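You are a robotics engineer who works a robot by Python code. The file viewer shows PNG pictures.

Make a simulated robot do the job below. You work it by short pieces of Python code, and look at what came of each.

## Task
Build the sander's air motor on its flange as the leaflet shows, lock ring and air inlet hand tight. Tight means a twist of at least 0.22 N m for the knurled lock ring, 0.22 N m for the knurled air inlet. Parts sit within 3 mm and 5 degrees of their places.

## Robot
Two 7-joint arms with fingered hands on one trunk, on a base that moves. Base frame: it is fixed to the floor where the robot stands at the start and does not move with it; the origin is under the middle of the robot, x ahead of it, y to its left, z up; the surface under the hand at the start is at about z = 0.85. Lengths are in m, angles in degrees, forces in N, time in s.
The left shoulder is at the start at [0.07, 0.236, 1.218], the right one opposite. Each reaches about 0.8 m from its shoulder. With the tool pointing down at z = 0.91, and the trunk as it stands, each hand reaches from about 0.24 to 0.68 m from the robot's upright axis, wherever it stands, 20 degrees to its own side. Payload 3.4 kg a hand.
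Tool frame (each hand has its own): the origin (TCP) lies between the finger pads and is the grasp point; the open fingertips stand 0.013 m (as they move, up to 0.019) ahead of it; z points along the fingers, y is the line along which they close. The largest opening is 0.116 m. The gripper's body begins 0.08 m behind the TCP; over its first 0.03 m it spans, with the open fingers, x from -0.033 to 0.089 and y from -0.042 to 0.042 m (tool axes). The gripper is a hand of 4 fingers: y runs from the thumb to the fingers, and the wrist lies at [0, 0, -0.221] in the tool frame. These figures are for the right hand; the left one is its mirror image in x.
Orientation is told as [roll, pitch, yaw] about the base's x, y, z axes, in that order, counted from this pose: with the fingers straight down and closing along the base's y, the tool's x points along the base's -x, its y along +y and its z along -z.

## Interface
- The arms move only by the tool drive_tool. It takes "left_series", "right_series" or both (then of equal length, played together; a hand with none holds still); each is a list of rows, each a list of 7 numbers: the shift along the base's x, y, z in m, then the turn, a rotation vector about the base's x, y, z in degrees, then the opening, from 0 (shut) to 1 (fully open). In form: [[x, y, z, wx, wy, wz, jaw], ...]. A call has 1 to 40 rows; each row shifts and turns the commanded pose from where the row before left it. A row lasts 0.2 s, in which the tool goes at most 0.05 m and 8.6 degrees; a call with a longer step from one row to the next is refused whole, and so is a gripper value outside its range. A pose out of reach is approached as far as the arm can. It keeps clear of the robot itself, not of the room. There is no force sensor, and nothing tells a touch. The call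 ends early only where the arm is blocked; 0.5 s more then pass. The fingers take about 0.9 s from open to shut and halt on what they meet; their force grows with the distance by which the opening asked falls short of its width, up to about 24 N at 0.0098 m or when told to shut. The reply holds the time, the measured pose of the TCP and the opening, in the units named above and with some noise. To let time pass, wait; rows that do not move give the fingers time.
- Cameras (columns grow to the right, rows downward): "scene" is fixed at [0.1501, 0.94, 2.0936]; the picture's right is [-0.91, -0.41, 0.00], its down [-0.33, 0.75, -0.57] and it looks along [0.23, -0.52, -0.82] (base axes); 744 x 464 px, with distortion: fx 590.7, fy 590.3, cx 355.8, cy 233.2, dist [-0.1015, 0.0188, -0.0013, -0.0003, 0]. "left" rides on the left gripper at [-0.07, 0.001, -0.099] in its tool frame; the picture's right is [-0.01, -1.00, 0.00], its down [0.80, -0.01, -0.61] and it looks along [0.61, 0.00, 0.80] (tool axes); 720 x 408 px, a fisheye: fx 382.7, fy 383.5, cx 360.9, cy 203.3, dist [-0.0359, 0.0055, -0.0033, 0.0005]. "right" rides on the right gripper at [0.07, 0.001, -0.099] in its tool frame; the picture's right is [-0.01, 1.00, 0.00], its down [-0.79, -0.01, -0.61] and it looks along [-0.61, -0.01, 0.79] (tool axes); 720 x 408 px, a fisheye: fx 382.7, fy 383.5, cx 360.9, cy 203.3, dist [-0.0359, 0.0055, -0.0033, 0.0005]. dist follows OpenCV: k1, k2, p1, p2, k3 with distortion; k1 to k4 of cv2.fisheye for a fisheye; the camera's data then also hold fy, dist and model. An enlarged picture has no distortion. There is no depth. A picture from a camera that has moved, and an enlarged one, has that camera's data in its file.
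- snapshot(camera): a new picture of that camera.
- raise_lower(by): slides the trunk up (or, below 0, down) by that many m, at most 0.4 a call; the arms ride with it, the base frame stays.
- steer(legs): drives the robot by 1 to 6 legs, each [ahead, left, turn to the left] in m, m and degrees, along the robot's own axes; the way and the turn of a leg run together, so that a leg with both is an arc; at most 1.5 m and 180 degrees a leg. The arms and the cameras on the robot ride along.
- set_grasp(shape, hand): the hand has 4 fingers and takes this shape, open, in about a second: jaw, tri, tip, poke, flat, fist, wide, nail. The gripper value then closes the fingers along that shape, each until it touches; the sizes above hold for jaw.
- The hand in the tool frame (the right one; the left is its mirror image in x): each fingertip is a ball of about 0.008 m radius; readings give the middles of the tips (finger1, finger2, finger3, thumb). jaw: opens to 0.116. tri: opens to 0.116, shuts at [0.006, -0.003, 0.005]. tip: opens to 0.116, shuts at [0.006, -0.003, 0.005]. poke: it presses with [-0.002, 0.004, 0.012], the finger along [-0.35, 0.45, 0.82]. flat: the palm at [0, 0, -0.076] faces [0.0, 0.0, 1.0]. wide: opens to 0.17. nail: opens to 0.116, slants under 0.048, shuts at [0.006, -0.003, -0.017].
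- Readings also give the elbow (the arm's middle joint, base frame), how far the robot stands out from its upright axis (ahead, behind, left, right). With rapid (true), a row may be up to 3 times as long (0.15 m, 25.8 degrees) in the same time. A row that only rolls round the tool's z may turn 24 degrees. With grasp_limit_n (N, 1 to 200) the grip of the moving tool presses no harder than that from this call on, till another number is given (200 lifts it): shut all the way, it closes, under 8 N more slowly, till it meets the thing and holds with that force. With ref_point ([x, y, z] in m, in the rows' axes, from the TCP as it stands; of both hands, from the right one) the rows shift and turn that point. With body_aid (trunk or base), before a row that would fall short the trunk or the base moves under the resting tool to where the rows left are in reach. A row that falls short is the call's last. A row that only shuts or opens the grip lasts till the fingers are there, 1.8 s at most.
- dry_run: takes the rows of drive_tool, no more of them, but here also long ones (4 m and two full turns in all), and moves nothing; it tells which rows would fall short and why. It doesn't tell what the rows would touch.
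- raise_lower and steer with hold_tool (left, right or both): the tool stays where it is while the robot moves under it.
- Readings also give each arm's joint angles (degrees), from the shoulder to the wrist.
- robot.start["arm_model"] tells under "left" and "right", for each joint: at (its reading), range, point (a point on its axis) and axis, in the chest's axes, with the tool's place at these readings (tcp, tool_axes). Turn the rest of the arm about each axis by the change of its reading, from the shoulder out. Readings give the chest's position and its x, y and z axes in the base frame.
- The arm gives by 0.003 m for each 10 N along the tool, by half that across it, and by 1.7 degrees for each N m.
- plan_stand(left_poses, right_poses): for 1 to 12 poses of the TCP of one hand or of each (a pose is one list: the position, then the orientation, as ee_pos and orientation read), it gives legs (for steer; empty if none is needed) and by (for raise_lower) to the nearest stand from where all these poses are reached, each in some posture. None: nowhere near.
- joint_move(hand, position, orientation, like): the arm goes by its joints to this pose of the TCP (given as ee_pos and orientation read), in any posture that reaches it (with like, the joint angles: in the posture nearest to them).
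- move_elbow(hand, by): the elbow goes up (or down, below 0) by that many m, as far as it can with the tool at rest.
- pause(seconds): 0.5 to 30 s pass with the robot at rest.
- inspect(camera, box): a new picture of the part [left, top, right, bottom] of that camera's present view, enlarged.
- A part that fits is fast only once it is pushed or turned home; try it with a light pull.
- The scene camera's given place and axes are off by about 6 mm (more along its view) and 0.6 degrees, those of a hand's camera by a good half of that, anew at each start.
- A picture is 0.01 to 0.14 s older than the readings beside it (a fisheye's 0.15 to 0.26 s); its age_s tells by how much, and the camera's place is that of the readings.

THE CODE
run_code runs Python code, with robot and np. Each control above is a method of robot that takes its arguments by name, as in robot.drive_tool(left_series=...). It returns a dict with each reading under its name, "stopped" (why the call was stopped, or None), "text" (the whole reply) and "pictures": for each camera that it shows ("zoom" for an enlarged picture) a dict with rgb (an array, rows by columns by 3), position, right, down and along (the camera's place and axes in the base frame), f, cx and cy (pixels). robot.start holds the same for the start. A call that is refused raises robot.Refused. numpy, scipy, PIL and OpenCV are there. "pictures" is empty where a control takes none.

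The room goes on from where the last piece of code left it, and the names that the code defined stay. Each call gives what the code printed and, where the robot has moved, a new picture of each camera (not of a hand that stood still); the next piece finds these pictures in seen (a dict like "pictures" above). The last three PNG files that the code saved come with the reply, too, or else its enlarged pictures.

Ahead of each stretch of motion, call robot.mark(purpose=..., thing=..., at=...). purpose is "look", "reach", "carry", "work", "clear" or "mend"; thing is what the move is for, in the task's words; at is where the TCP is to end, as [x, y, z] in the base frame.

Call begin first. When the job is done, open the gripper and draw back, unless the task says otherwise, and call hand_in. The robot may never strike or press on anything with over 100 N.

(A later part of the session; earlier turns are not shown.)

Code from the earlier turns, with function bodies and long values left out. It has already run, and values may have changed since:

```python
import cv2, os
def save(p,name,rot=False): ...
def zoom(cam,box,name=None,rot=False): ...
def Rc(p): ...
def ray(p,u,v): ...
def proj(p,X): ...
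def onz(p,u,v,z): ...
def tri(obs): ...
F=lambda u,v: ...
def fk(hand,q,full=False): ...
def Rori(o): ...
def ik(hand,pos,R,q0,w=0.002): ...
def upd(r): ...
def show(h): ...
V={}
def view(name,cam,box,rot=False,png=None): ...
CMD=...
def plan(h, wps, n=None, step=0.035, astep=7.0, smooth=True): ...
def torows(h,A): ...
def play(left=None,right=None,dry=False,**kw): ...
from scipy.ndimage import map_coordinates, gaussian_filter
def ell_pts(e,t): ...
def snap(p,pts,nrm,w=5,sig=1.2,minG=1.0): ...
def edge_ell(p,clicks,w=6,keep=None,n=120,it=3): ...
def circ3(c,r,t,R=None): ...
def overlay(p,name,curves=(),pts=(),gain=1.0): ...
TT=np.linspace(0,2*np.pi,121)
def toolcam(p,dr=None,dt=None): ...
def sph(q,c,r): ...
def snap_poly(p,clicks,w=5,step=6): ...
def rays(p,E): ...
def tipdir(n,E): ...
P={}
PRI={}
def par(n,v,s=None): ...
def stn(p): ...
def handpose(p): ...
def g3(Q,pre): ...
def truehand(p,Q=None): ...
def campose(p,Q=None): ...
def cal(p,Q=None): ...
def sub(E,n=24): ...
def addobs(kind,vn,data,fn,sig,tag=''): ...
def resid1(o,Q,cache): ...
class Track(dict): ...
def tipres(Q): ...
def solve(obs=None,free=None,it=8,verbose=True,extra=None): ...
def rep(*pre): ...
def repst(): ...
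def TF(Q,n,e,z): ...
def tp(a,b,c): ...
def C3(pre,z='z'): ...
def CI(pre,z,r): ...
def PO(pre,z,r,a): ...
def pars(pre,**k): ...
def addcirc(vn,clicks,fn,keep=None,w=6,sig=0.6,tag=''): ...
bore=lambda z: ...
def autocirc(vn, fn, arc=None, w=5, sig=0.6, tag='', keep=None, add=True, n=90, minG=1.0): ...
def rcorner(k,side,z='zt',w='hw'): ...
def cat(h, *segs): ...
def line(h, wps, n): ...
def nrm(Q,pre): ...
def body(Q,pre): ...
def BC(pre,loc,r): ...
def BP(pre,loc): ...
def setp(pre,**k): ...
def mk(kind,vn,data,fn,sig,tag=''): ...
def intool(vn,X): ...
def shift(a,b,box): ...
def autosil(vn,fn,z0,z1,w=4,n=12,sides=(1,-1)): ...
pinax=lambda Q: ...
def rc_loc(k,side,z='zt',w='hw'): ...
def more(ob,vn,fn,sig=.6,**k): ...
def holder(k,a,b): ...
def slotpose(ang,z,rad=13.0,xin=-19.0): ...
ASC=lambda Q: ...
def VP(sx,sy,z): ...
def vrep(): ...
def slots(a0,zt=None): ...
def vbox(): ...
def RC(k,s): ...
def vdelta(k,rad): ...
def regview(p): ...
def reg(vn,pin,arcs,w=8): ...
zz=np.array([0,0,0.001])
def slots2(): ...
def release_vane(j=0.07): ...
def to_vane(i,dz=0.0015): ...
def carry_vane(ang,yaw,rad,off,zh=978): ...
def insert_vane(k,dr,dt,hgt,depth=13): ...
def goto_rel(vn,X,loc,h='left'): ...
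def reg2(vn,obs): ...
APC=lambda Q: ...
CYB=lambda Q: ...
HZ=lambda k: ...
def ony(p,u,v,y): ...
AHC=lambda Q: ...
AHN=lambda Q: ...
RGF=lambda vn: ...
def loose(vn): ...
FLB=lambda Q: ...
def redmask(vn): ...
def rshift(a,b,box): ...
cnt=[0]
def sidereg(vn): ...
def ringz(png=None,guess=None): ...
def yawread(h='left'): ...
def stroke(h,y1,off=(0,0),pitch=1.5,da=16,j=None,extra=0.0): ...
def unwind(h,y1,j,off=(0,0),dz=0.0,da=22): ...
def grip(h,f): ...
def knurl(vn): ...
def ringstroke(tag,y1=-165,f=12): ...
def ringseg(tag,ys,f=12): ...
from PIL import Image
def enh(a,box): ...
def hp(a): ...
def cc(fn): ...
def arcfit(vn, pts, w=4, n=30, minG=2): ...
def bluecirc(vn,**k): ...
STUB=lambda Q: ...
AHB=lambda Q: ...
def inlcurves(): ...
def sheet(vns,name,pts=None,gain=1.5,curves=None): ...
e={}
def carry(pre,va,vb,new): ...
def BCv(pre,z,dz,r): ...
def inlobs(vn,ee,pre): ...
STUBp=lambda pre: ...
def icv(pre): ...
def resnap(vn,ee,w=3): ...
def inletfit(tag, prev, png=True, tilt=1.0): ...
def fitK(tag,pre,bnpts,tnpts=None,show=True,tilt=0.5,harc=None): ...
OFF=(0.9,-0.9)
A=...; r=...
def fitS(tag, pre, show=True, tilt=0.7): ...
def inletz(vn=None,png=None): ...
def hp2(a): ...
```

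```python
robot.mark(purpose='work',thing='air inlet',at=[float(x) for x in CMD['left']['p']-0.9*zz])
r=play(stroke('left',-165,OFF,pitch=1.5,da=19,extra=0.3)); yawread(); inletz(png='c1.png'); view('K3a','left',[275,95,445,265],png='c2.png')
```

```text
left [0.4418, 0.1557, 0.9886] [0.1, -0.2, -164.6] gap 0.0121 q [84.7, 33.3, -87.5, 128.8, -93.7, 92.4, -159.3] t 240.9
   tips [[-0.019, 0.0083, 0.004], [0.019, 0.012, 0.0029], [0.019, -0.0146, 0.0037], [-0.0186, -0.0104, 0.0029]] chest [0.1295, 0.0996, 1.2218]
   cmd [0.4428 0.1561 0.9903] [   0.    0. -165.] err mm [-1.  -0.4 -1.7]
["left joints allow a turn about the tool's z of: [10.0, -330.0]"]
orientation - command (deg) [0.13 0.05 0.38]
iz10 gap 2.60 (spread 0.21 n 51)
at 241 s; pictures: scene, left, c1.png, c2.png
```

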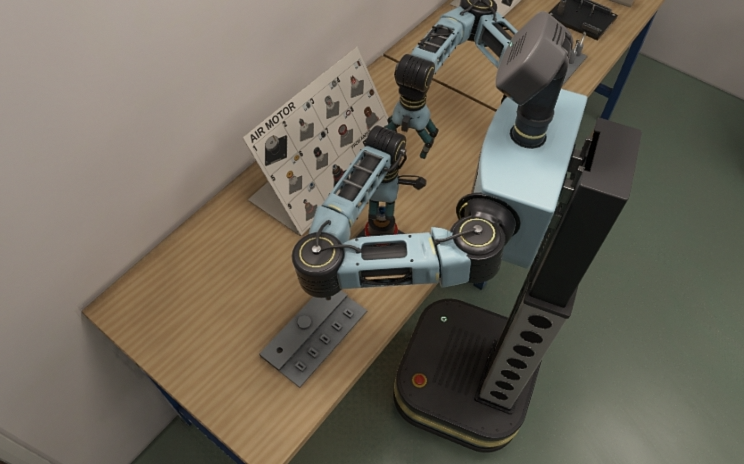

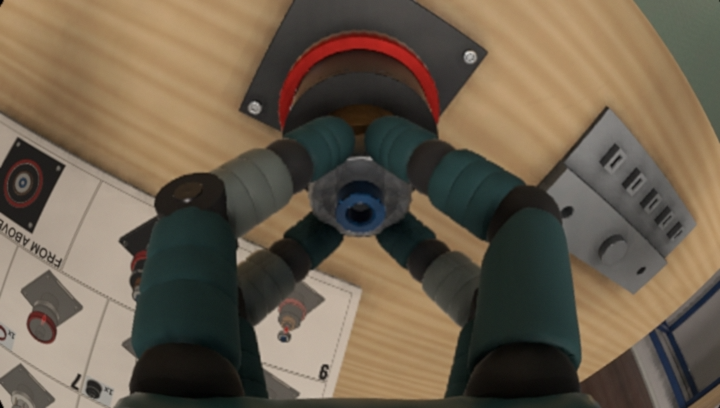

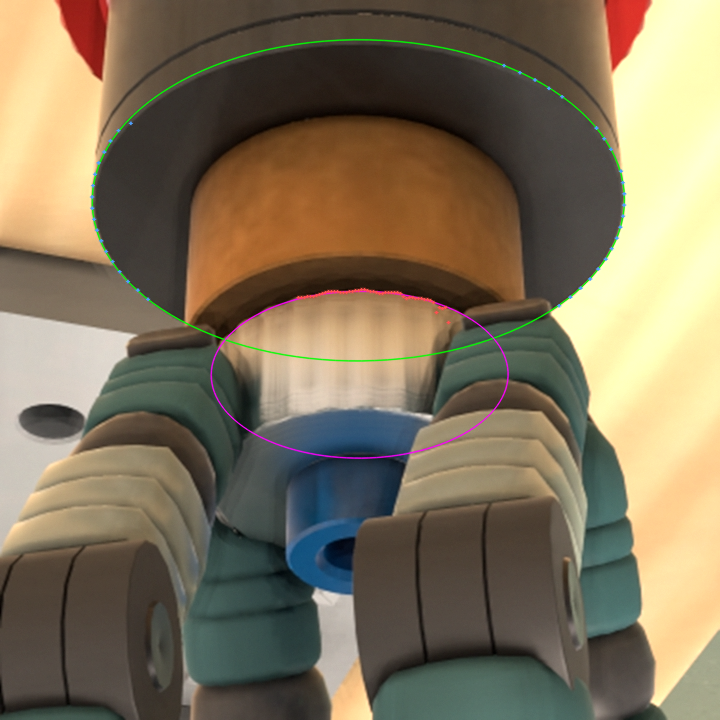

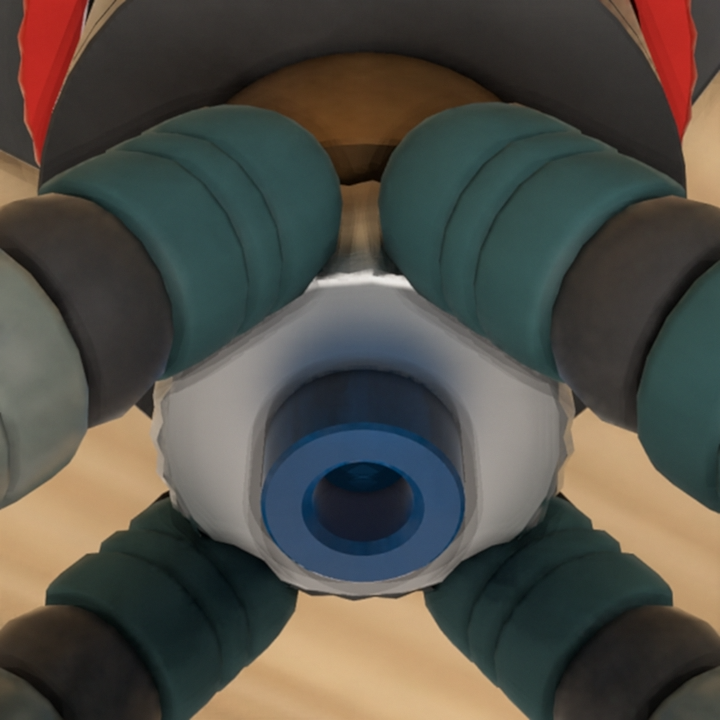

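```python
def rewind(y1,off0,off1,j=0.30,dz=0.0):
    c=CMD['left']; A=unwind('left',y1,j,off0,dz=dz); n=len(A)-2
    d=Rori([0,0,y1])@np.array([off0[0]-off1[0],off0[1]-off1[1],0])/1000
    A[2:,:3]+=np.linspace(0,1,n+1)[1:,None]*d
    return A[1:]
OFF2=(0.0,-0.5)
robot.mark(purpose='work',thing='air inlet',at=[float(x) for x in CMD['left']['p']])
r=play(rewind(160,OFF,OFF2,dz=0.2/1))
view('K4a','left',[275,95,445,265],png='c2.png'); inletz(png='c1.png')
```

```text
left [0.4418, 0.1582, 0.988] [-0.1, -0.3, 160.2] gap 0.0349 q [78.8, 32.9, -82.0, 128.7, -96.1, 97.5, 165.0] t 245.6
   tips [[-0.0196, 0.0245, 0.0058], [0.0196, 0.0254, 0.005], [0.0194, -0.0261, 0.0046], [-0.0177, -0.0255, 0.0058]] chest [0.1304, 0.0988, 1.218]
   cmd [0.4433 0.1568 0.9905] [  0.   0. 160.] err mm [-1.5  1.4 -2.5]
["left joints allow a turn about the tool's z of: [330.0, -10.0]"]
iz11 gap 2.70 (spread 0.20 n 22)
at 246 s; pictures: scene, left, c2.png, c1.png
```

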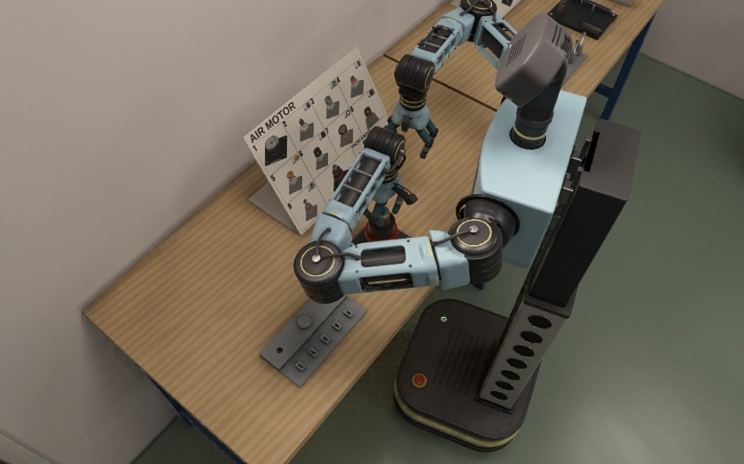

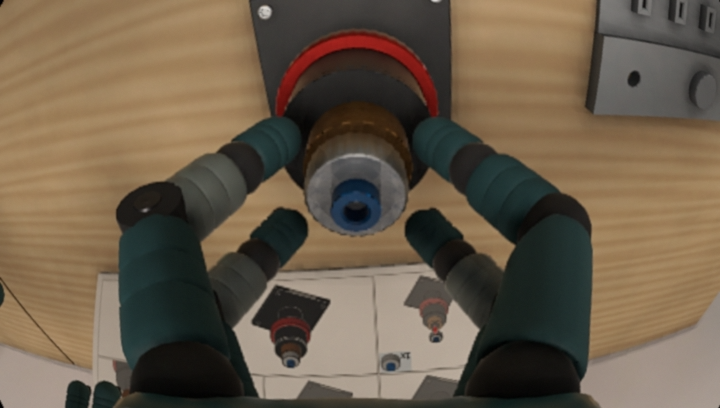

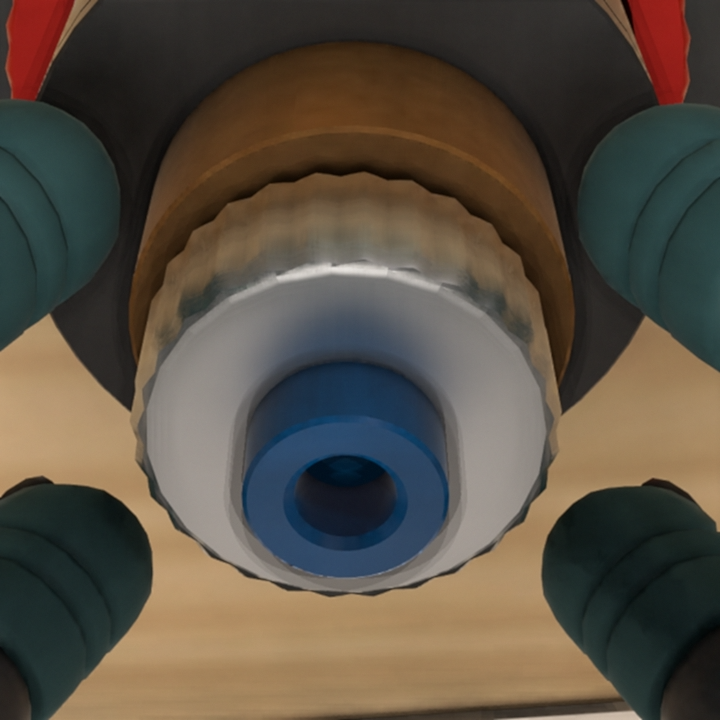

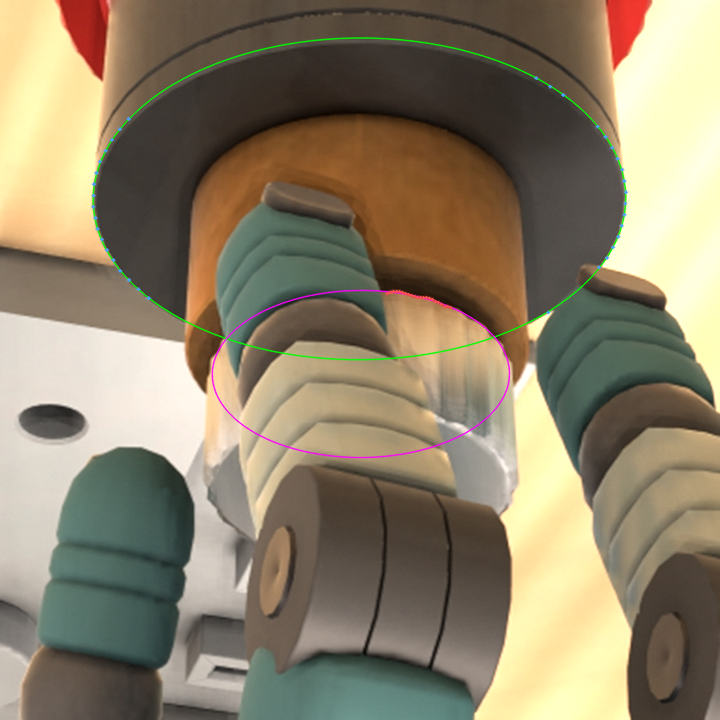

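```python
OFF3=(0.1,-0.1)
robot.mark(purpose='work',thing='air inlet',at=[float(x) for x in CMD['left']['p']-1.3*zz])
r=grip('left',14); yawread(); view('K5a','left',[275,95,445,265])
r=play(stroke('left',-165,OFF3,pitch=1.5,da=20)); yawread(); inletz(png='c1.png'); view('K6a','left',[275,95,445,265])
Image.fromarray(np.concatenate([V['K5a']['rgb'],V['K6a']['rgb']],1)).save('c2.png')
```

```text
left [0.4436, 0.1583, 0.9876] [0.0, -0.3, 160.1] gap 0.0118 q [78.7, 32.9, -82.1, 128.7, -96.2, 97.4, 164.9] t 247.2
   tips [[-0.0182, 0.0107, 0.0043], [0.0182, 0.0134, 0.0037], [0.019, -0.0129, 0.004], [-0.0192, -0.0112, 0.0032]] chest [0.1305, 0.0987, 1.218]
   cmd [0.4433 0.1568 0.9905] [  0.   0. 160.] err mm [ 0.3  1.5 -2.9]
["left joints allow a turn about the tool's z of: [330.0, -10.0]"]
orientation - command (deg) [0.23 0.02 0.07]
left [0.4425, 0.1583, 0.9855] [0.2, -0.4, -164.5] gap 0.0117 q [86.0, 33.7, -88.1, 128.9, -92.7, 91.5, -159.6] t 251.4
   tips [[-0.0182, 0.0107, 0.0043], [0.0192, 0.0105, 0.0026], [0.0191, -0.0113, 0.0034], [-0.0203, -0.0092, 0.0029]] chest [0.13, 0.099, 1.2163]
   cmd [0.4433 0.1567 0.9892] [   0.    0. -165.] err mm [-0.8  1.6 -3.7]
["left joints allow a turn about the tool's z of: [10.0, -330.0]"]
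orientation - command (deg) [-0.2   0.16  0.37]
iz12 gap 2.36 (spread 0.24 n 39)
at 251 s; pictures: scene, left, c1.png, c2.png
```

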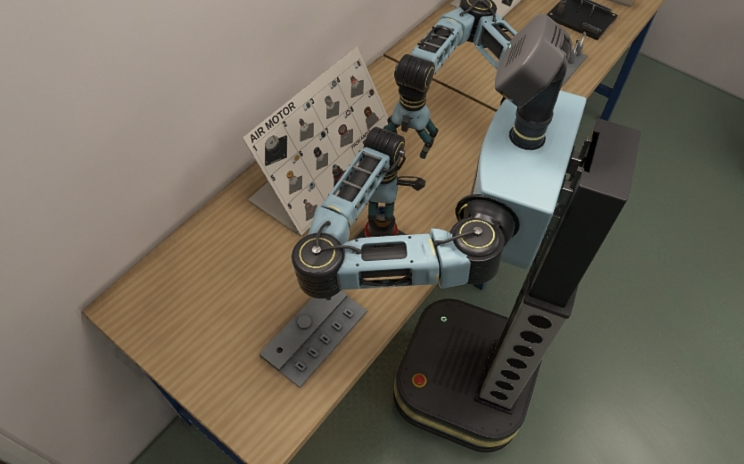

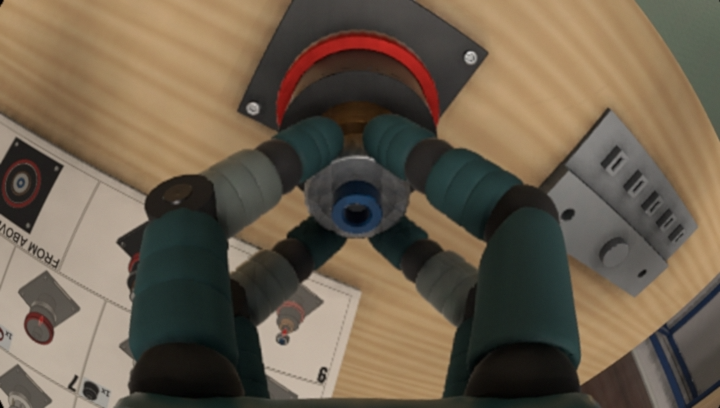

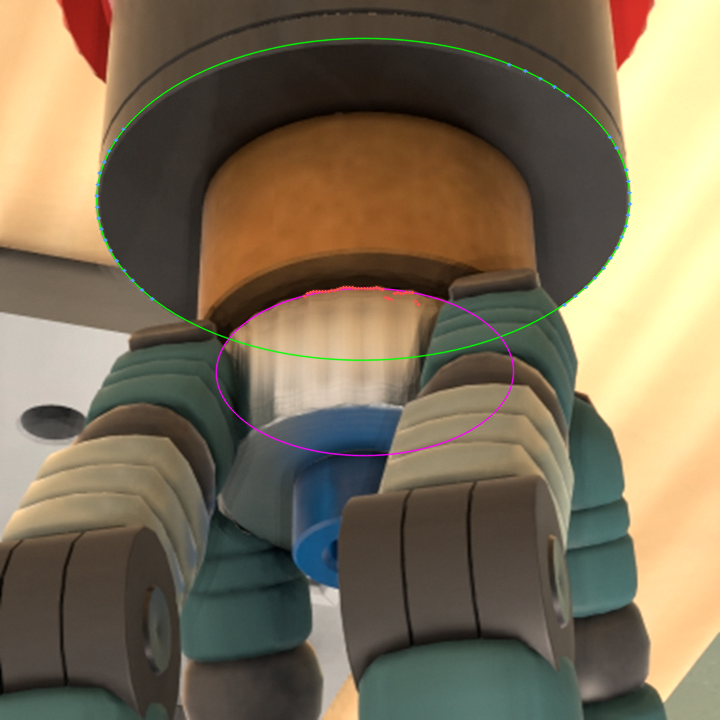

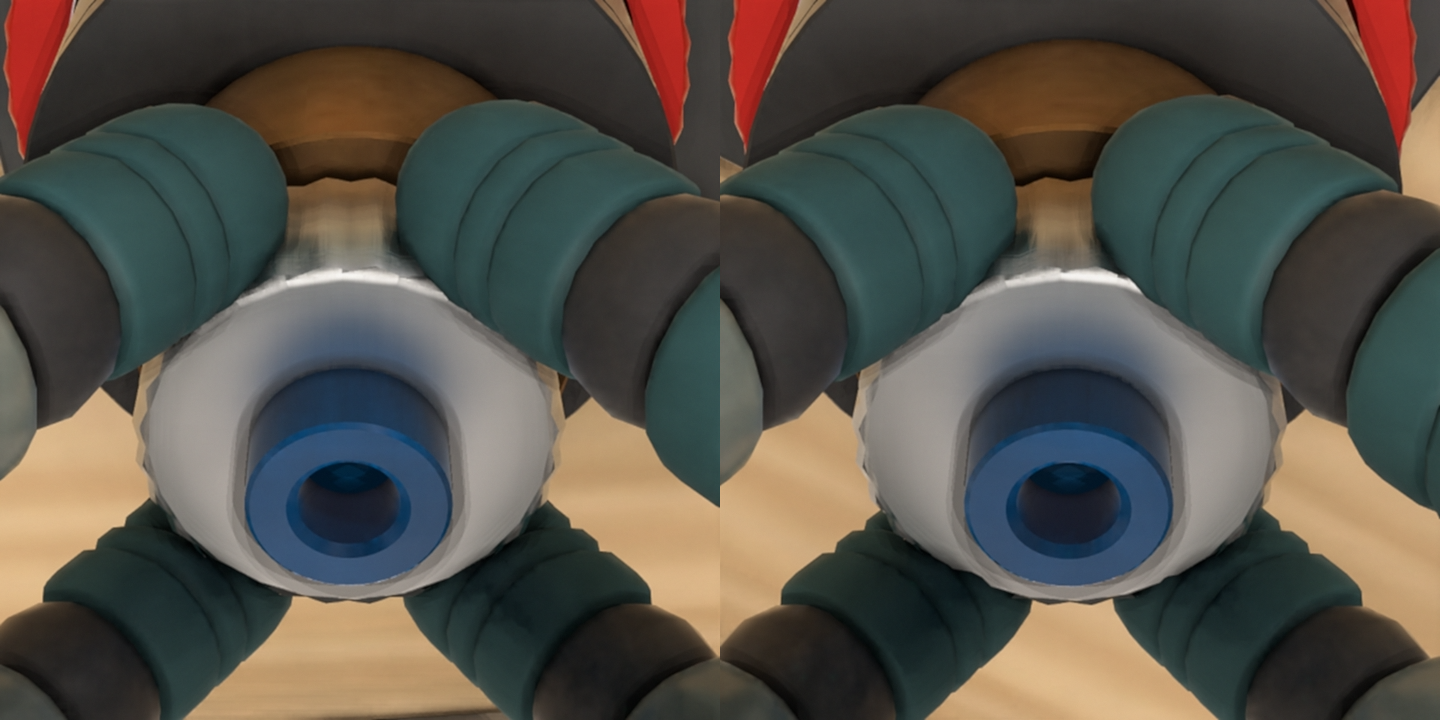

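```python
def hp3(a,s1=1.5,s2=12,k=30):
    r=a.astype(float).mean(2); g=gaussian_filter(r,s1)-gaussian_filter(r,s2); return np.clip(128+g*k,0,255).astype(np.uint8)
ks=['K1c','K2c','iz10','iz11','iz12']
Image.fromarray(np.concatenate([np.concatenate([hp3(V[k]['rgb'])[0:330] for k in ks[:3]],0),np.concatenate([hp3(V[k]['rgb'])[0:330] for k in ks[3:]]+[np.zeros((330,720),np.uint8)],0)],1)).save('c1.png')
Image.fromarray(np.concatenate([np.concatenate([V[k]['rgb'][230:480,180:560] for k in ks[:3]],1),np.concatenate([V[k]['rgb'][230:480,180:560] for k in ks[3:]]+[np.zeros((250,380,3),np.uint8)],1)],0)).save('c2.png')
view('H3','right',[318,255,412,349])
Image.fromarray(np.concatenate([np.clip(V['H3']['rgb']*2.0,0,255).astype(np.uint8),np.clip(V['M2R']['rgb']*2.0,0,255).astype(np.uint8)],1)).save('c3.png')
```

```text
at 251 s; pictures: c1.png, c2.png, c3.png
```

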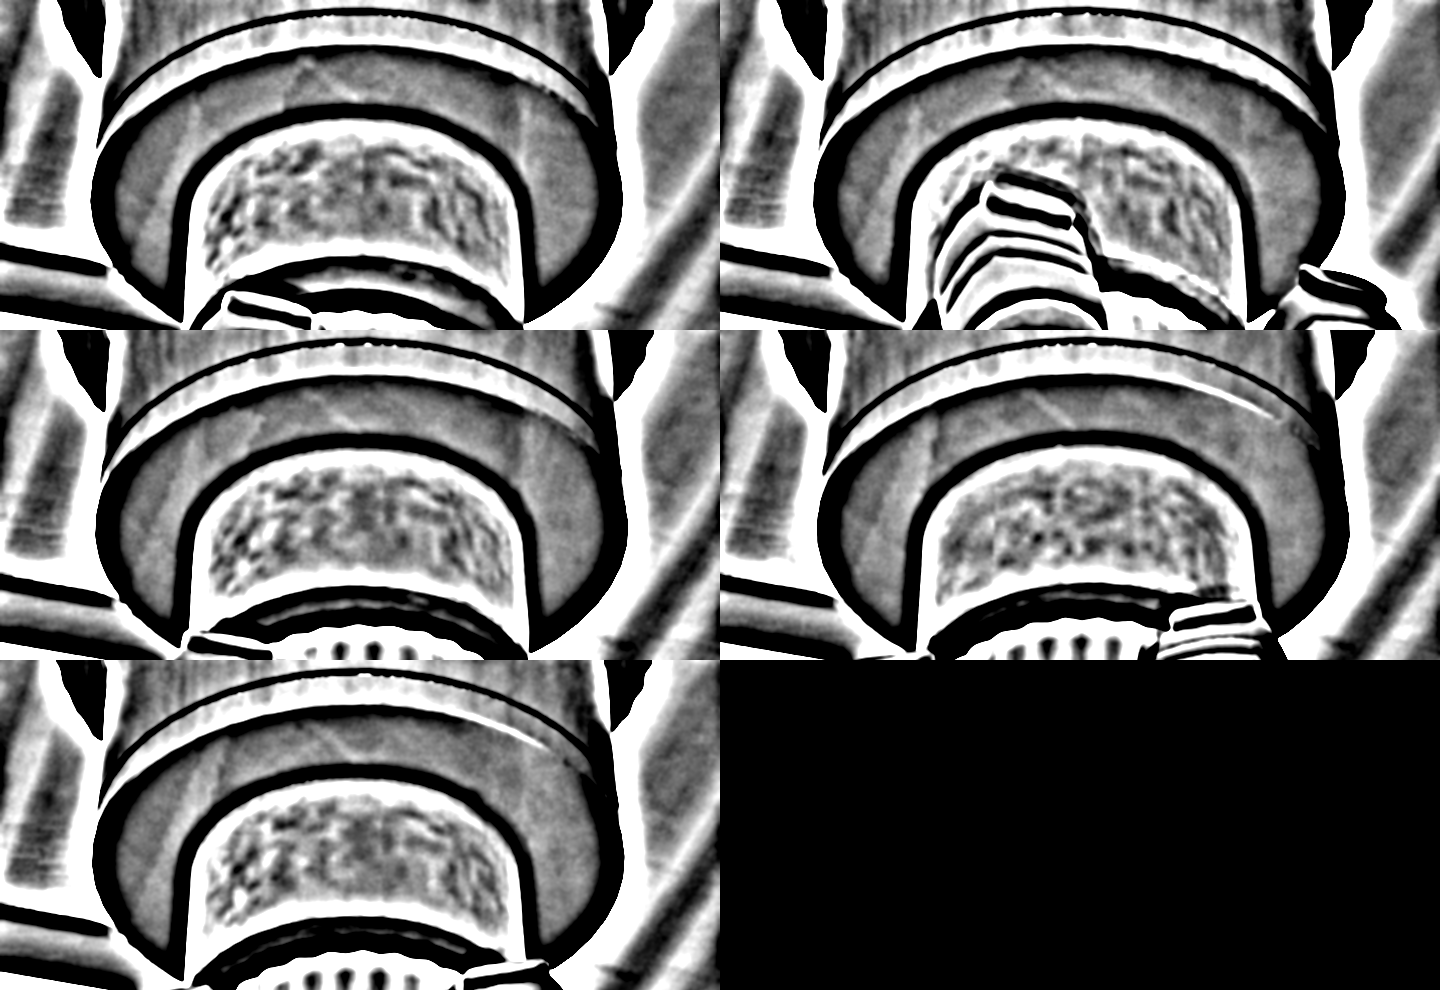

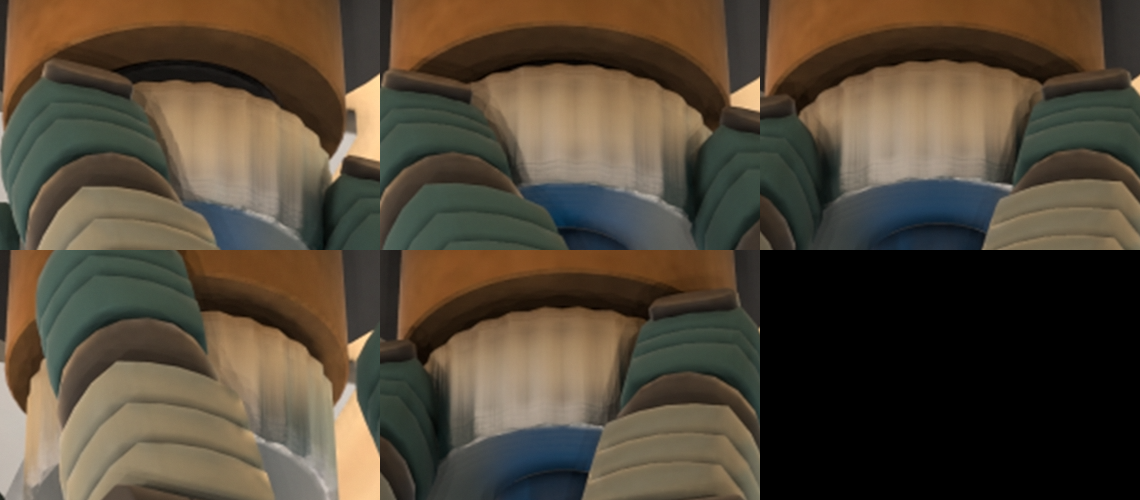

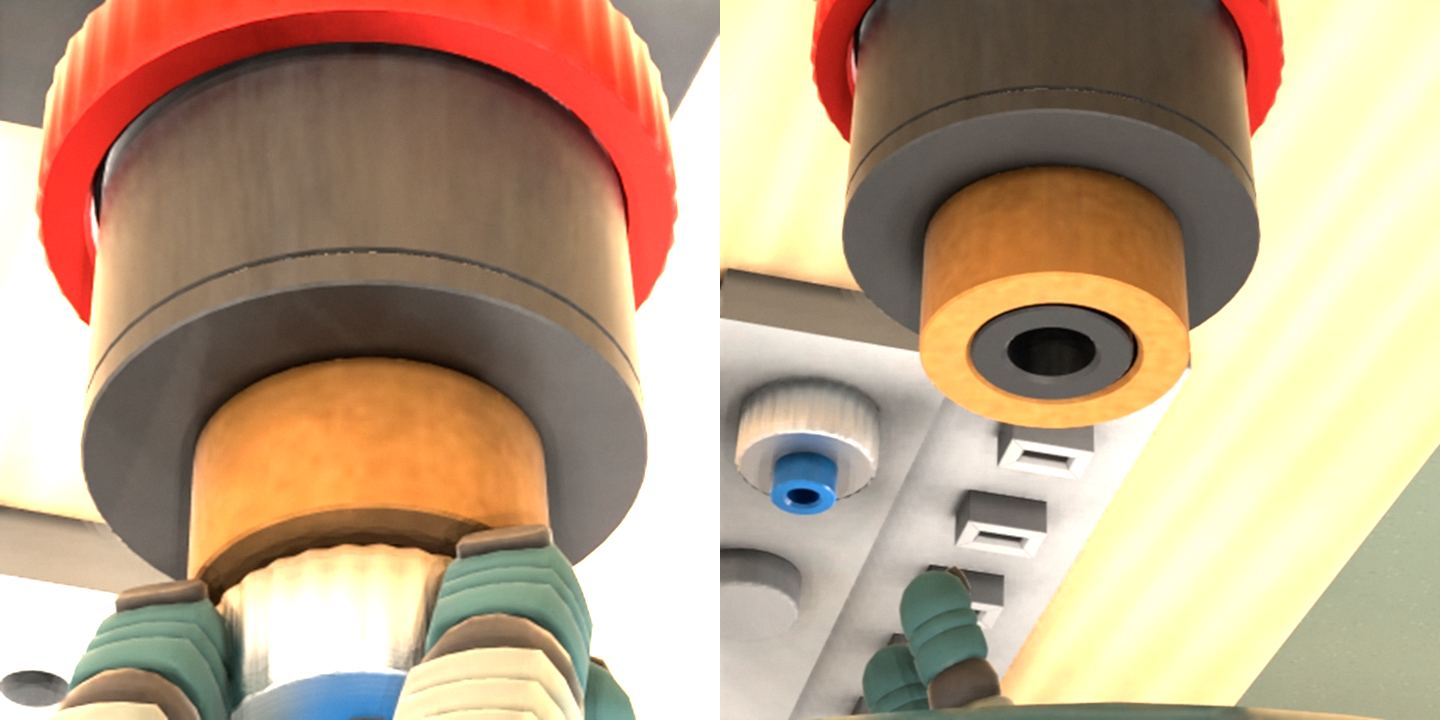

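```python
def unwrap(vn,r,z0,z1,az,nz=40,ch=None):
    q=cal(vn); c=C3('ah')(P); zs=np.linspace(z0,z1,nz); a=np.radians(az)
    X=np.stack([np.tile(c[0]+r*np.cos(a),(nz,1)),np.tile(c[1]+r*np.sin(a),(nz,1)),np.repeat(zs[:,None],len(a),1)],-1).reshape(-1,3)/1000
    uv=proj(q,X); img=V[vn]['rgb'].astype(float).mean(2)
    return map_coordinates(img,[uv[:,1],uv[:,0]],order=1,cval=np.nan).reshape(nz,len(a))
def reghous(vn):
    loose(vn); s=stn(V[vn])
    for w in(10,4):
        E=np.r_[autocirc(vn,AHC,arc=(140,215),w=w,add=False,minG=8),autocirc(vn,AHC,arc=(325,400),w=w,add=False,minG=8)]
        solve([mk('circ',vn,E,AHC,1.0)],free=[s+'.t'],verbose=False)
print([k for k in V if k in('H2','H3','M2R')])
az=np.arange(205,335,0.25); rows=[]; prof={}
for vn in ['M2R','H3']:
    reghous(vn); U=unwrap(vn,32.45,932,946,az,nz=70); U=np.nan_to_num(U,nan=np.nanmean(U)); g=gaussian_filter(U,(6,1.5))-gaussian_filter(U,(6,16)); rows.append(np.clip(128+g*70,0,255)); prof[vn]=g.mean(0)
for vn in ['K1c','K2c','iz10','iz11','iz12']:
    U=unwrap(vn,32.45,944,948,az,nz=30); U=np.nan_to_num(U,nan=np.nanmean(U)); g=gaussian_filter(U,(6,1.5))-gaussian_filter(U,(6,16)); rows.append(np.clip(128+g*70,0,255)); prof[vn]=g.mean(0)
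Image.fromarray(cv2.resize(np.concatenate(rows,0).astype(np.uint8),None,fx=2.5,fy=2.5)).save('c1.png')
a,b=prof['M2R'],prof['H3']
cs=[(np.corrcoef(a[max(0,-k):len(a)-max(0,k)],b[max(0,k):len(a)-max(0,-k)])[0,1],k*0.25) for k in range(-350,351)]
print(sorted(cs)[-5:],[c for c in cs if abs(c[1])<0.6])
```

```text
['M2R', 'H3']
[(np.float64(0.8555981818461961), 0.5), (np.float64(0.8572924391513281), -0.5), (np.float64(0.8740272840464072), 0.25), (np.float64(0.8750460302878931), -0.25), (np.float64(0.8851281162726325), 0.0)] [(np.float64(0.8572924391513281), -0.5), (np.float64(0.8750460302878931), -0.25), (np.float64(0.8851281162726325), 0.0), (np.float64(0.8740272840464072), 0.25), (np.float64(0.8555981818461961), 0.5)]
at 251 s; pictures: c1.png
```

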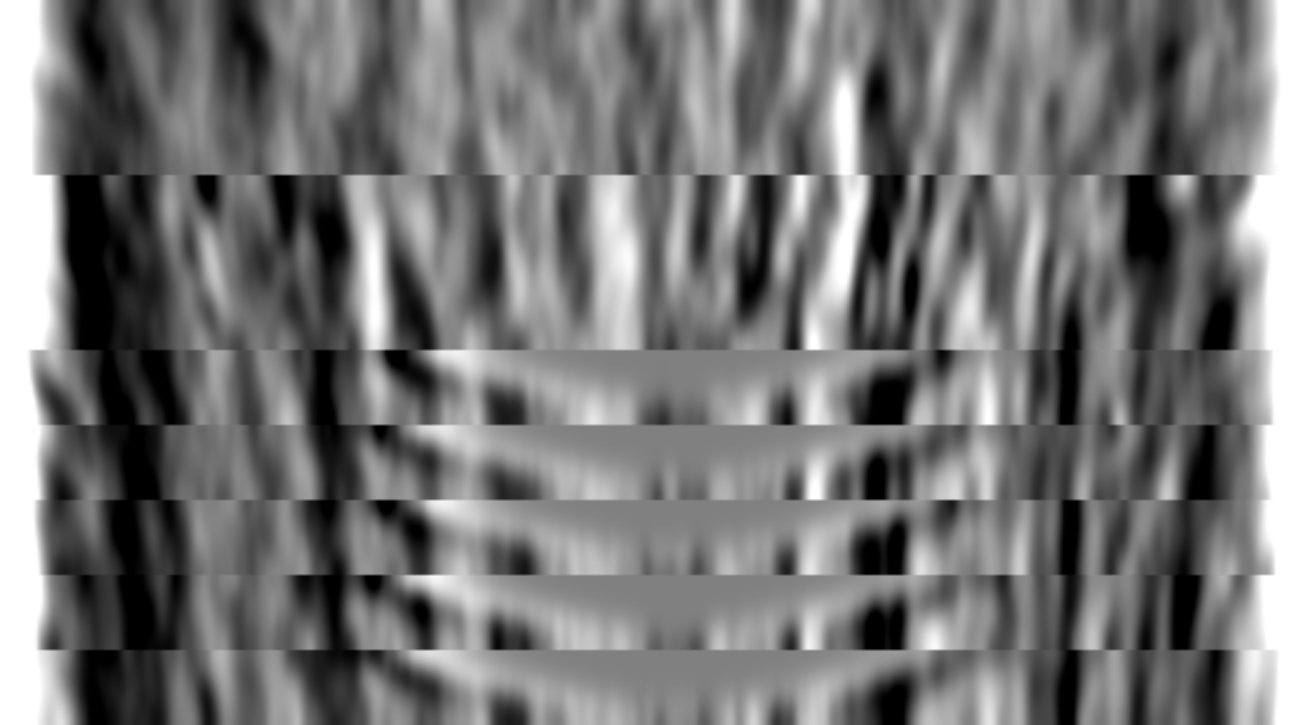

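```python
def colprof(vn,x,y0,y1,hw=25,curv=None):
    a=V[vn]['rgb'].astype(float); ys=np.arange(y0,y1,0.25); xs=np.arange(-hw,hw+1)
    return ys,np.mean([np.stack([map_coordinates(a[...,k],[ys+(0 if curv is None else d*d/curv),np.full(len(ys),x+d)],order=1) for k in range(3)],1) for d in xs],0)
def edgey(vn,x,y0,y1,curv,ch=None,hw=34,sgn=1):
    ys,pr=colprof(vn,x,y0,y1,hw,curv); v=pr.mean(1) if ch is None else pr@np.array(ch,float); g=sgn*np.gradient(gaussian_filter(v,4)); return ys[np.argmax(g)]
def sideread(vn):
    q=cal(vn); x=proj(q,np.array([AHN(P)[0]/1000]))[0][0]
    seam=edgey(vn,x,3,20,850,sgn=1); slb=edgey(vn,x,105,125,520,ch=[1,0,-1]); slt=edgey(vn,x,245,266,520,ch=[1,0,0],sgn=-1)
    bot=edgey(vn,x,270,320,450,ch=[0,0,1]); top=edgey(vn,x,385,440,450,ch=[-1,0,1])
    print(vn,'x %.1f seam %.2f sleeve bottom %.2f top %.2f | inlet bottom %.2f top %.2f | bottom-seam %.2f top-seam %.2f'%(x,seam,slb,slt,bot,top,bot-seam,top-seam)); return bot-seam,top-seam
for vn in ['K2c','iz10','iz12']: sideread(vn)
# what these rows would be for a given gap
q=cal('iz12'); c=AHN(P)[0]; u=(q['position'][:2]*1000-c[:2]); u=np.r_[u/np.linalg.norm(u),0]
yy=lambda r,z: proj(q,np.array([(np.r_[c[:2],z]+u*r)/1000]))[0][1]
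print('housing top edge',yy(32.45,952.84),'sleeve bottom',yy(19.85,953.2),'sleeve top',yy(19.85,971.2),yy(19.45,971.6))
for g in (0,1,2,3): print(g,'inlet bottom',yy(17.06,c[2]+g+0.7),'top',yy(16.4,c[2]+g+14.58))
az=np.arange(205,335,0.25); rows=[]
for vn in ['M2R','K1c','K2c','iz10','iz12']:
    U=unwrap(vn,19.85,956,968,az,nz=100); U=np.nan_to_num(U,nan=np.nanmean(U)); g=gaussian_filter(U,(3,3))-gaussian_filter(U,(20,20)); rows.append(np.clip(128+g*70,0,255))
Image.fromarray(cv2.resize(np.concatenate(rows,0).astype(np.uint8),None,fx=2,fy=2)).save('c1.png')
view('G1','right',[345,315,385,345],png='c2.png')
```

```text
K2c x 362.5 seam 12.75 sleeve bottom 114.50 top 255.00 | inlet bottom 294.00 top 412.75 | bottom-seam 281.25 top-seam 400.00
iz10 x 358.9 seam 13.50 sleeve bottom 115.25 top 255.50 | inlet bottom 290.25 top 408.75 | bottom-seam 276.75 top-seam 395.25
iz12 x 364.0 seam 12.50 sleeve bottom 111.75 top 252.25 | inlet bottom 287.25 top 405.75 | bottom-seam 274.75 top-seam 393.25
housing top edge 37.175489481197474 sleeve bottom 109.08912149334287 sleeve top 242.40236460156746 247.6543545843674
0 inlet bottom 268.72506662493345 top 385.4673655828748
1 inlet bottom 276.5898390350426 top 393.98493258746066
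2 inlet bottom 284.4992623016666 top 402.5527641996383
3 inlet bottom 292.4537177532975 top 411.1713066749636
at 251 s; pictures: c1.png, c2.png
```

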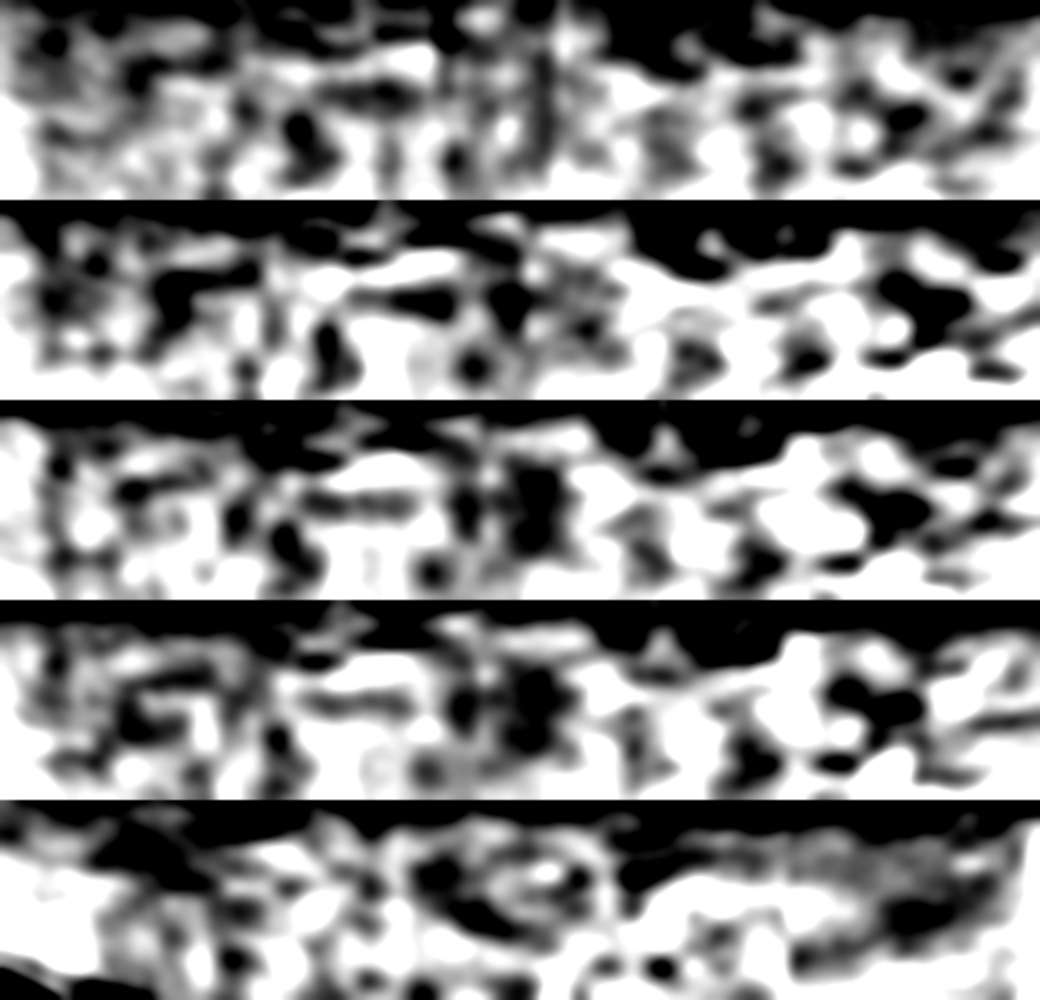

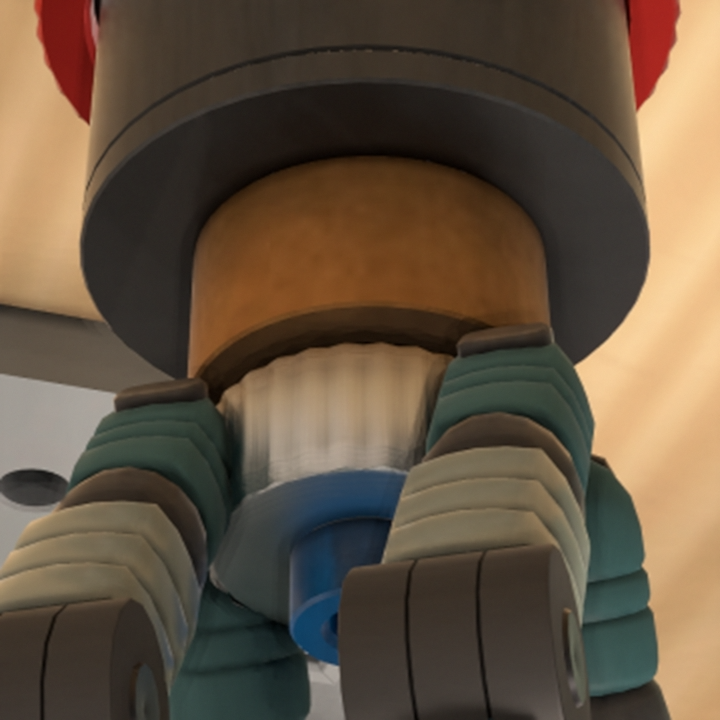

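```python
view('K6b','left',[265,15,455,205]); view('K6z','left',[300,35,420,125]); view('H4','right',[330,268,400,310])
for vn in('K6b','K6z','H4','K4a','K5a','K6a'): loose(vn)
def en(a,k=14,s1=1.2,s2=20):
    r=a.astype(float).mean(2); g=(gaussian_filter(r,s1)-gaussian_filter(r,s2))/(gaussian_filter(r,s2)+10)*60; return np.clip(128+g*k,0,255).astype(np.uint8)
Image.fromarray(np.concatenate([np.concatenate([en(V[k]['rgb'])[120:400] for k in ks],0) for ks in(['J2L','K1b','K2b'],['K6b','sl8R','H3'])],1)).save('c1.png')
Image.fromarray(np.concatenate([np.concatenate([en(V[k]['rgb'])[0:330] for k in ks],0) for ks in(['M2R','iz10','sl5L'],['H3','iz12','slBL'])],1)).save('c2.png')
```

```text
at 251 s; pictures: c1.png, c2.png
```

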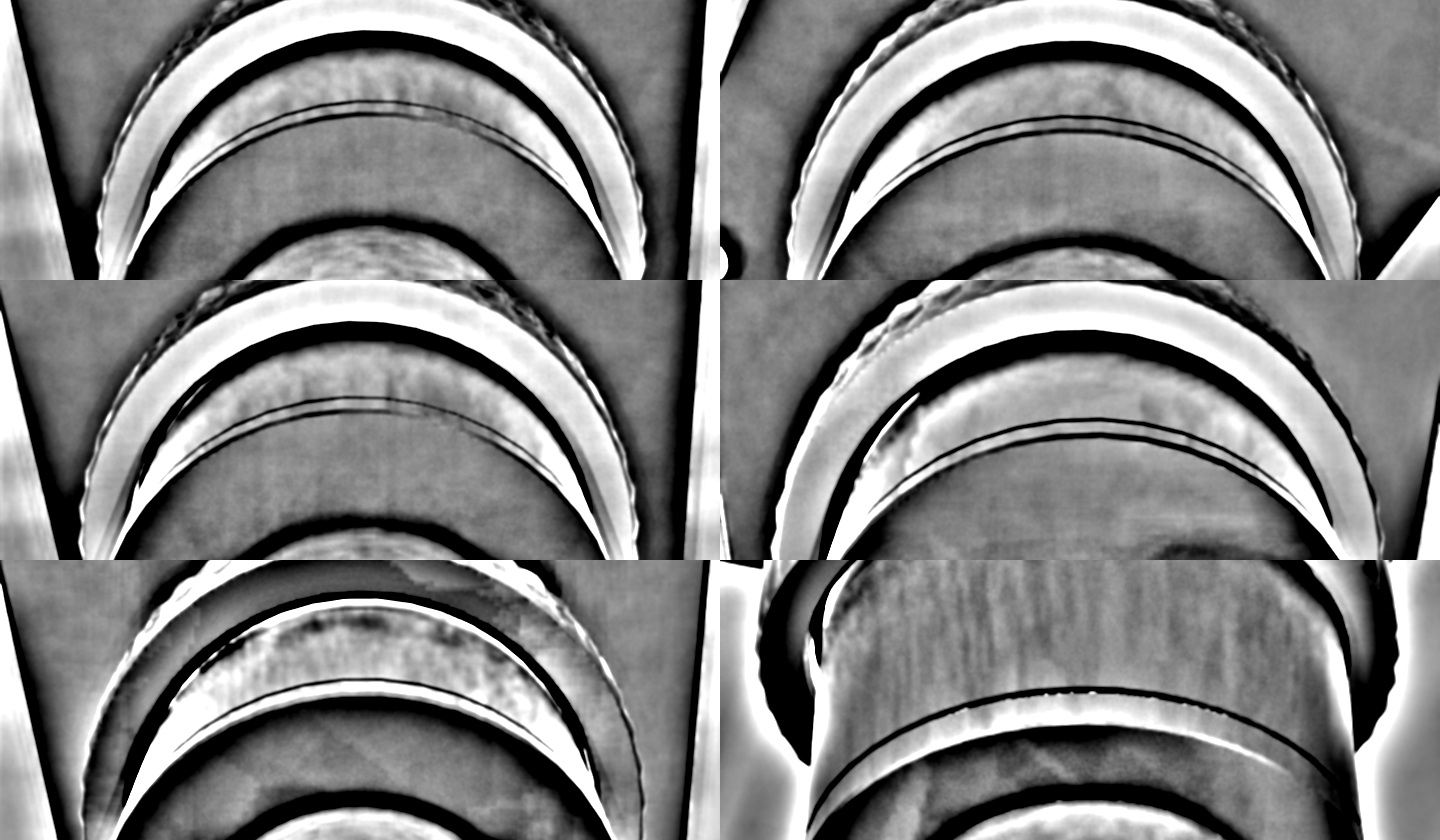

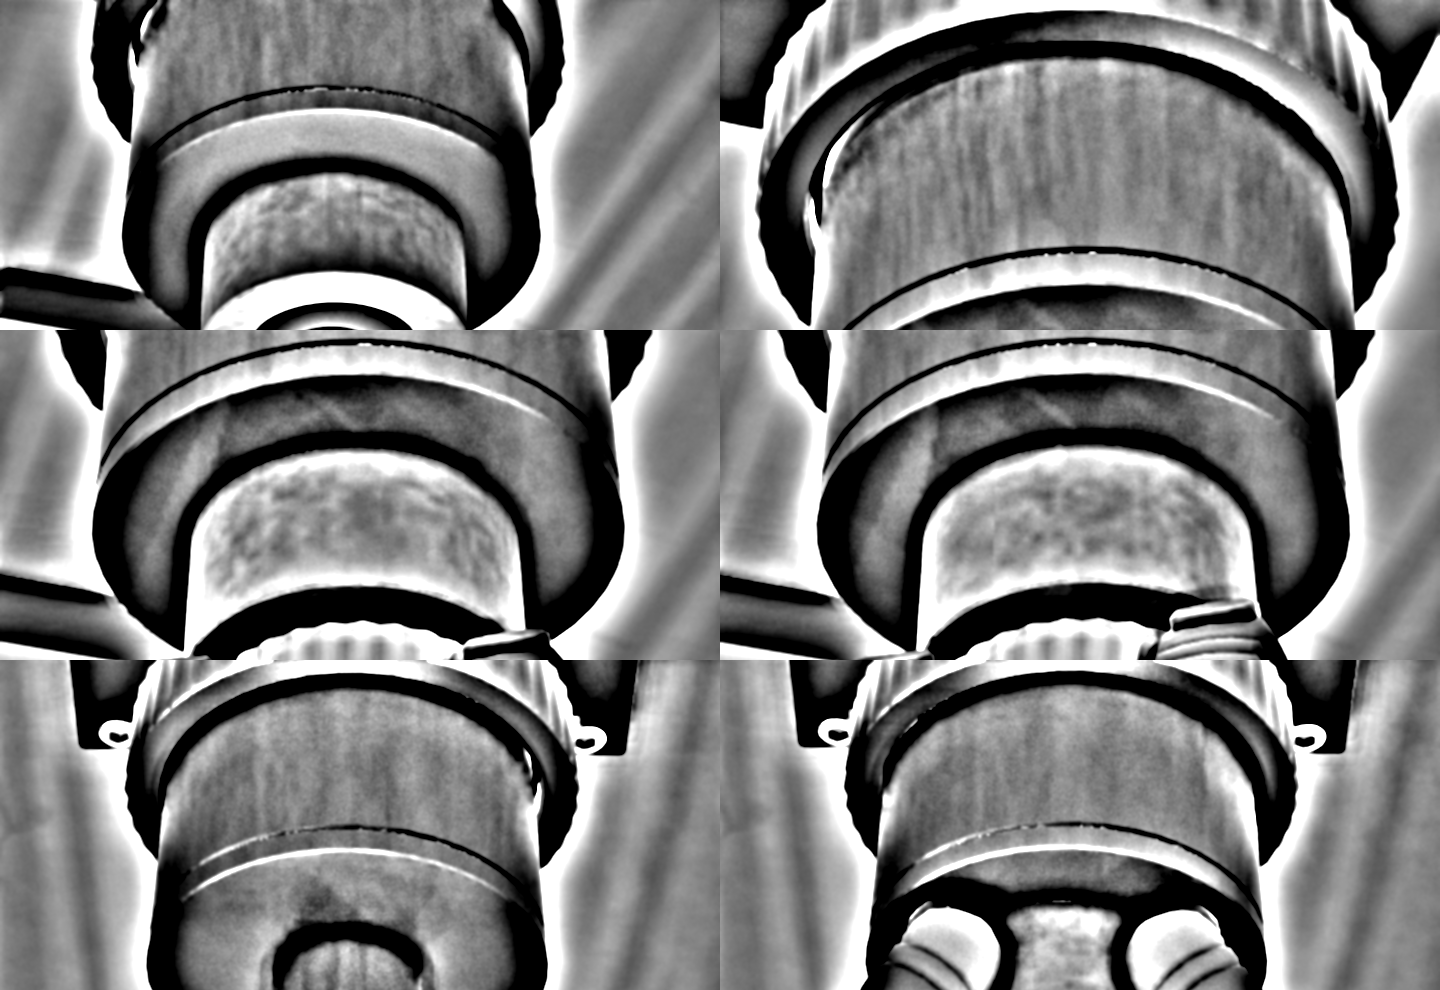

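```python
def fine(vn,r,z0,z1,az,s=(2,10),nz=50):
    U=unwrap(vn,r,z0,z1,az,nz=nz); m=np.isnan(U); U=np.nan_to_num(U,nan=np.nanmean(U)); U=np.log(U+5); v=U.mean(0); return gaussian_filter(v,s[0])-gaussian_filter(v,s[1])
def xc(a,b,mx=200,st=0.25):
    cs=[(round(float(np.corrcoef(a[max(0,-k):len(a)-max(0,k)],b[max(0,k):len(a)-max(0,-k)])[0,1]),2),k*st) for k in range(-mx,mx+1)]
    pk=[c for i,c in enumerate(cs[1:-1],1) if c[0]>=cs[i-1][0] and c[0]>cs[i+1][0]]; return sorted(pk)[-3:]
az=np.arange(220,320,0.25)
import matplotlib; matplotlib.use('Agg')
print('side M2R-H3',xc(fine('M2R',32.45,934,946,az),fine('H3',32.45,934,946,az)))
for a,b in(('K1c','K2c'),('K2c','iz10'),('iz10','iz11'),('iz11','iz12'),('iz10','iz12')):
    print(a,b,'band',xc(fine(a,32.45,950.3,952,az),fine(b,32.45,950.3,952,az)))
rows=[]
for vn in ['M2R','H3']:
    U=unwrap(vn,32.45,932,947,az,nz=110); U=np.log(np.nan_to_num(U,nan=np.nanmean(U))+5); g=gaussian_filter(U,(10,1.5))-gaussian_filter(U,(10,12)); rows.append(np.clip(128+g/g.std()*50,0,255))
Image.fromarray(cv2.resize(np.concatenate(rows,0).astype(np.uint8),None,fx=3,fy=3)).save('c1.png')
```

```text
Traceback (most recent call last):
  File "code146", line 7, in <module>
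    import matplotlib; matplotlib.use('Agg')
    ^^^^^^^^^^^^^^^^^
ModuleNotFoundError: No module named 'matplotlib'
at 251 s; pictures: none, as the robot has not moved
```

```python
print('side M2R-H3',xc(fine('M2R',32.45,934,946,az),fine('H3',32.45,934,946,az)))
for a,b in(('K1c','K2c'),('K2c','iz10'),('iz10','iz11'),('iz11','iz12'),('iz10','iz12')):
    print(a,b,'band',xc(fine(a,32.45,950.3,952,az),fine(b,32.45,950.3,952,az)))
rows=[]
for vn in ['M2R','H3']:
    U=unwrap(vn,32.45,932,947,az,nz=110); U=np.log(np.nan_to_num(U,nan=np.nanmean(U))+5); g=gaussian_filter(U,(10,1.5))-gaussian_filter(U,(10,12)); rows.append(np.clip(128+g/g.std()*50,0,255))
Image.fromarray(cv2.resize(np.concatenate(rows,0).astype(np.uint8),None,fx=3,fy=3)).save('c1.png')
```

```text
side M2R-H3 [(0.28, -31.75), (0.3, 0.0), (0.35, -47.25)]
K1c K2c band [(0.35, -18.0), (0.44, -42.75), (0.81, 0.0)]
K2c iz10 band [(0.35, 17.75), (0.45, -43.0), (0.79, 0.0)]
iz10 iz11 band [(0.41, 17.75), (0.41, 36.0), (0.77, 0.25)]
iz11 iz12 band [(0.46, -35.75), (0.46, -17.75), (0.8, -0.5)]
iz10 iz12 band [(0.42, 43.25), (0.44, -17.75), (0.81, -0.25)]
at 251 s; pictures: c1.png
```

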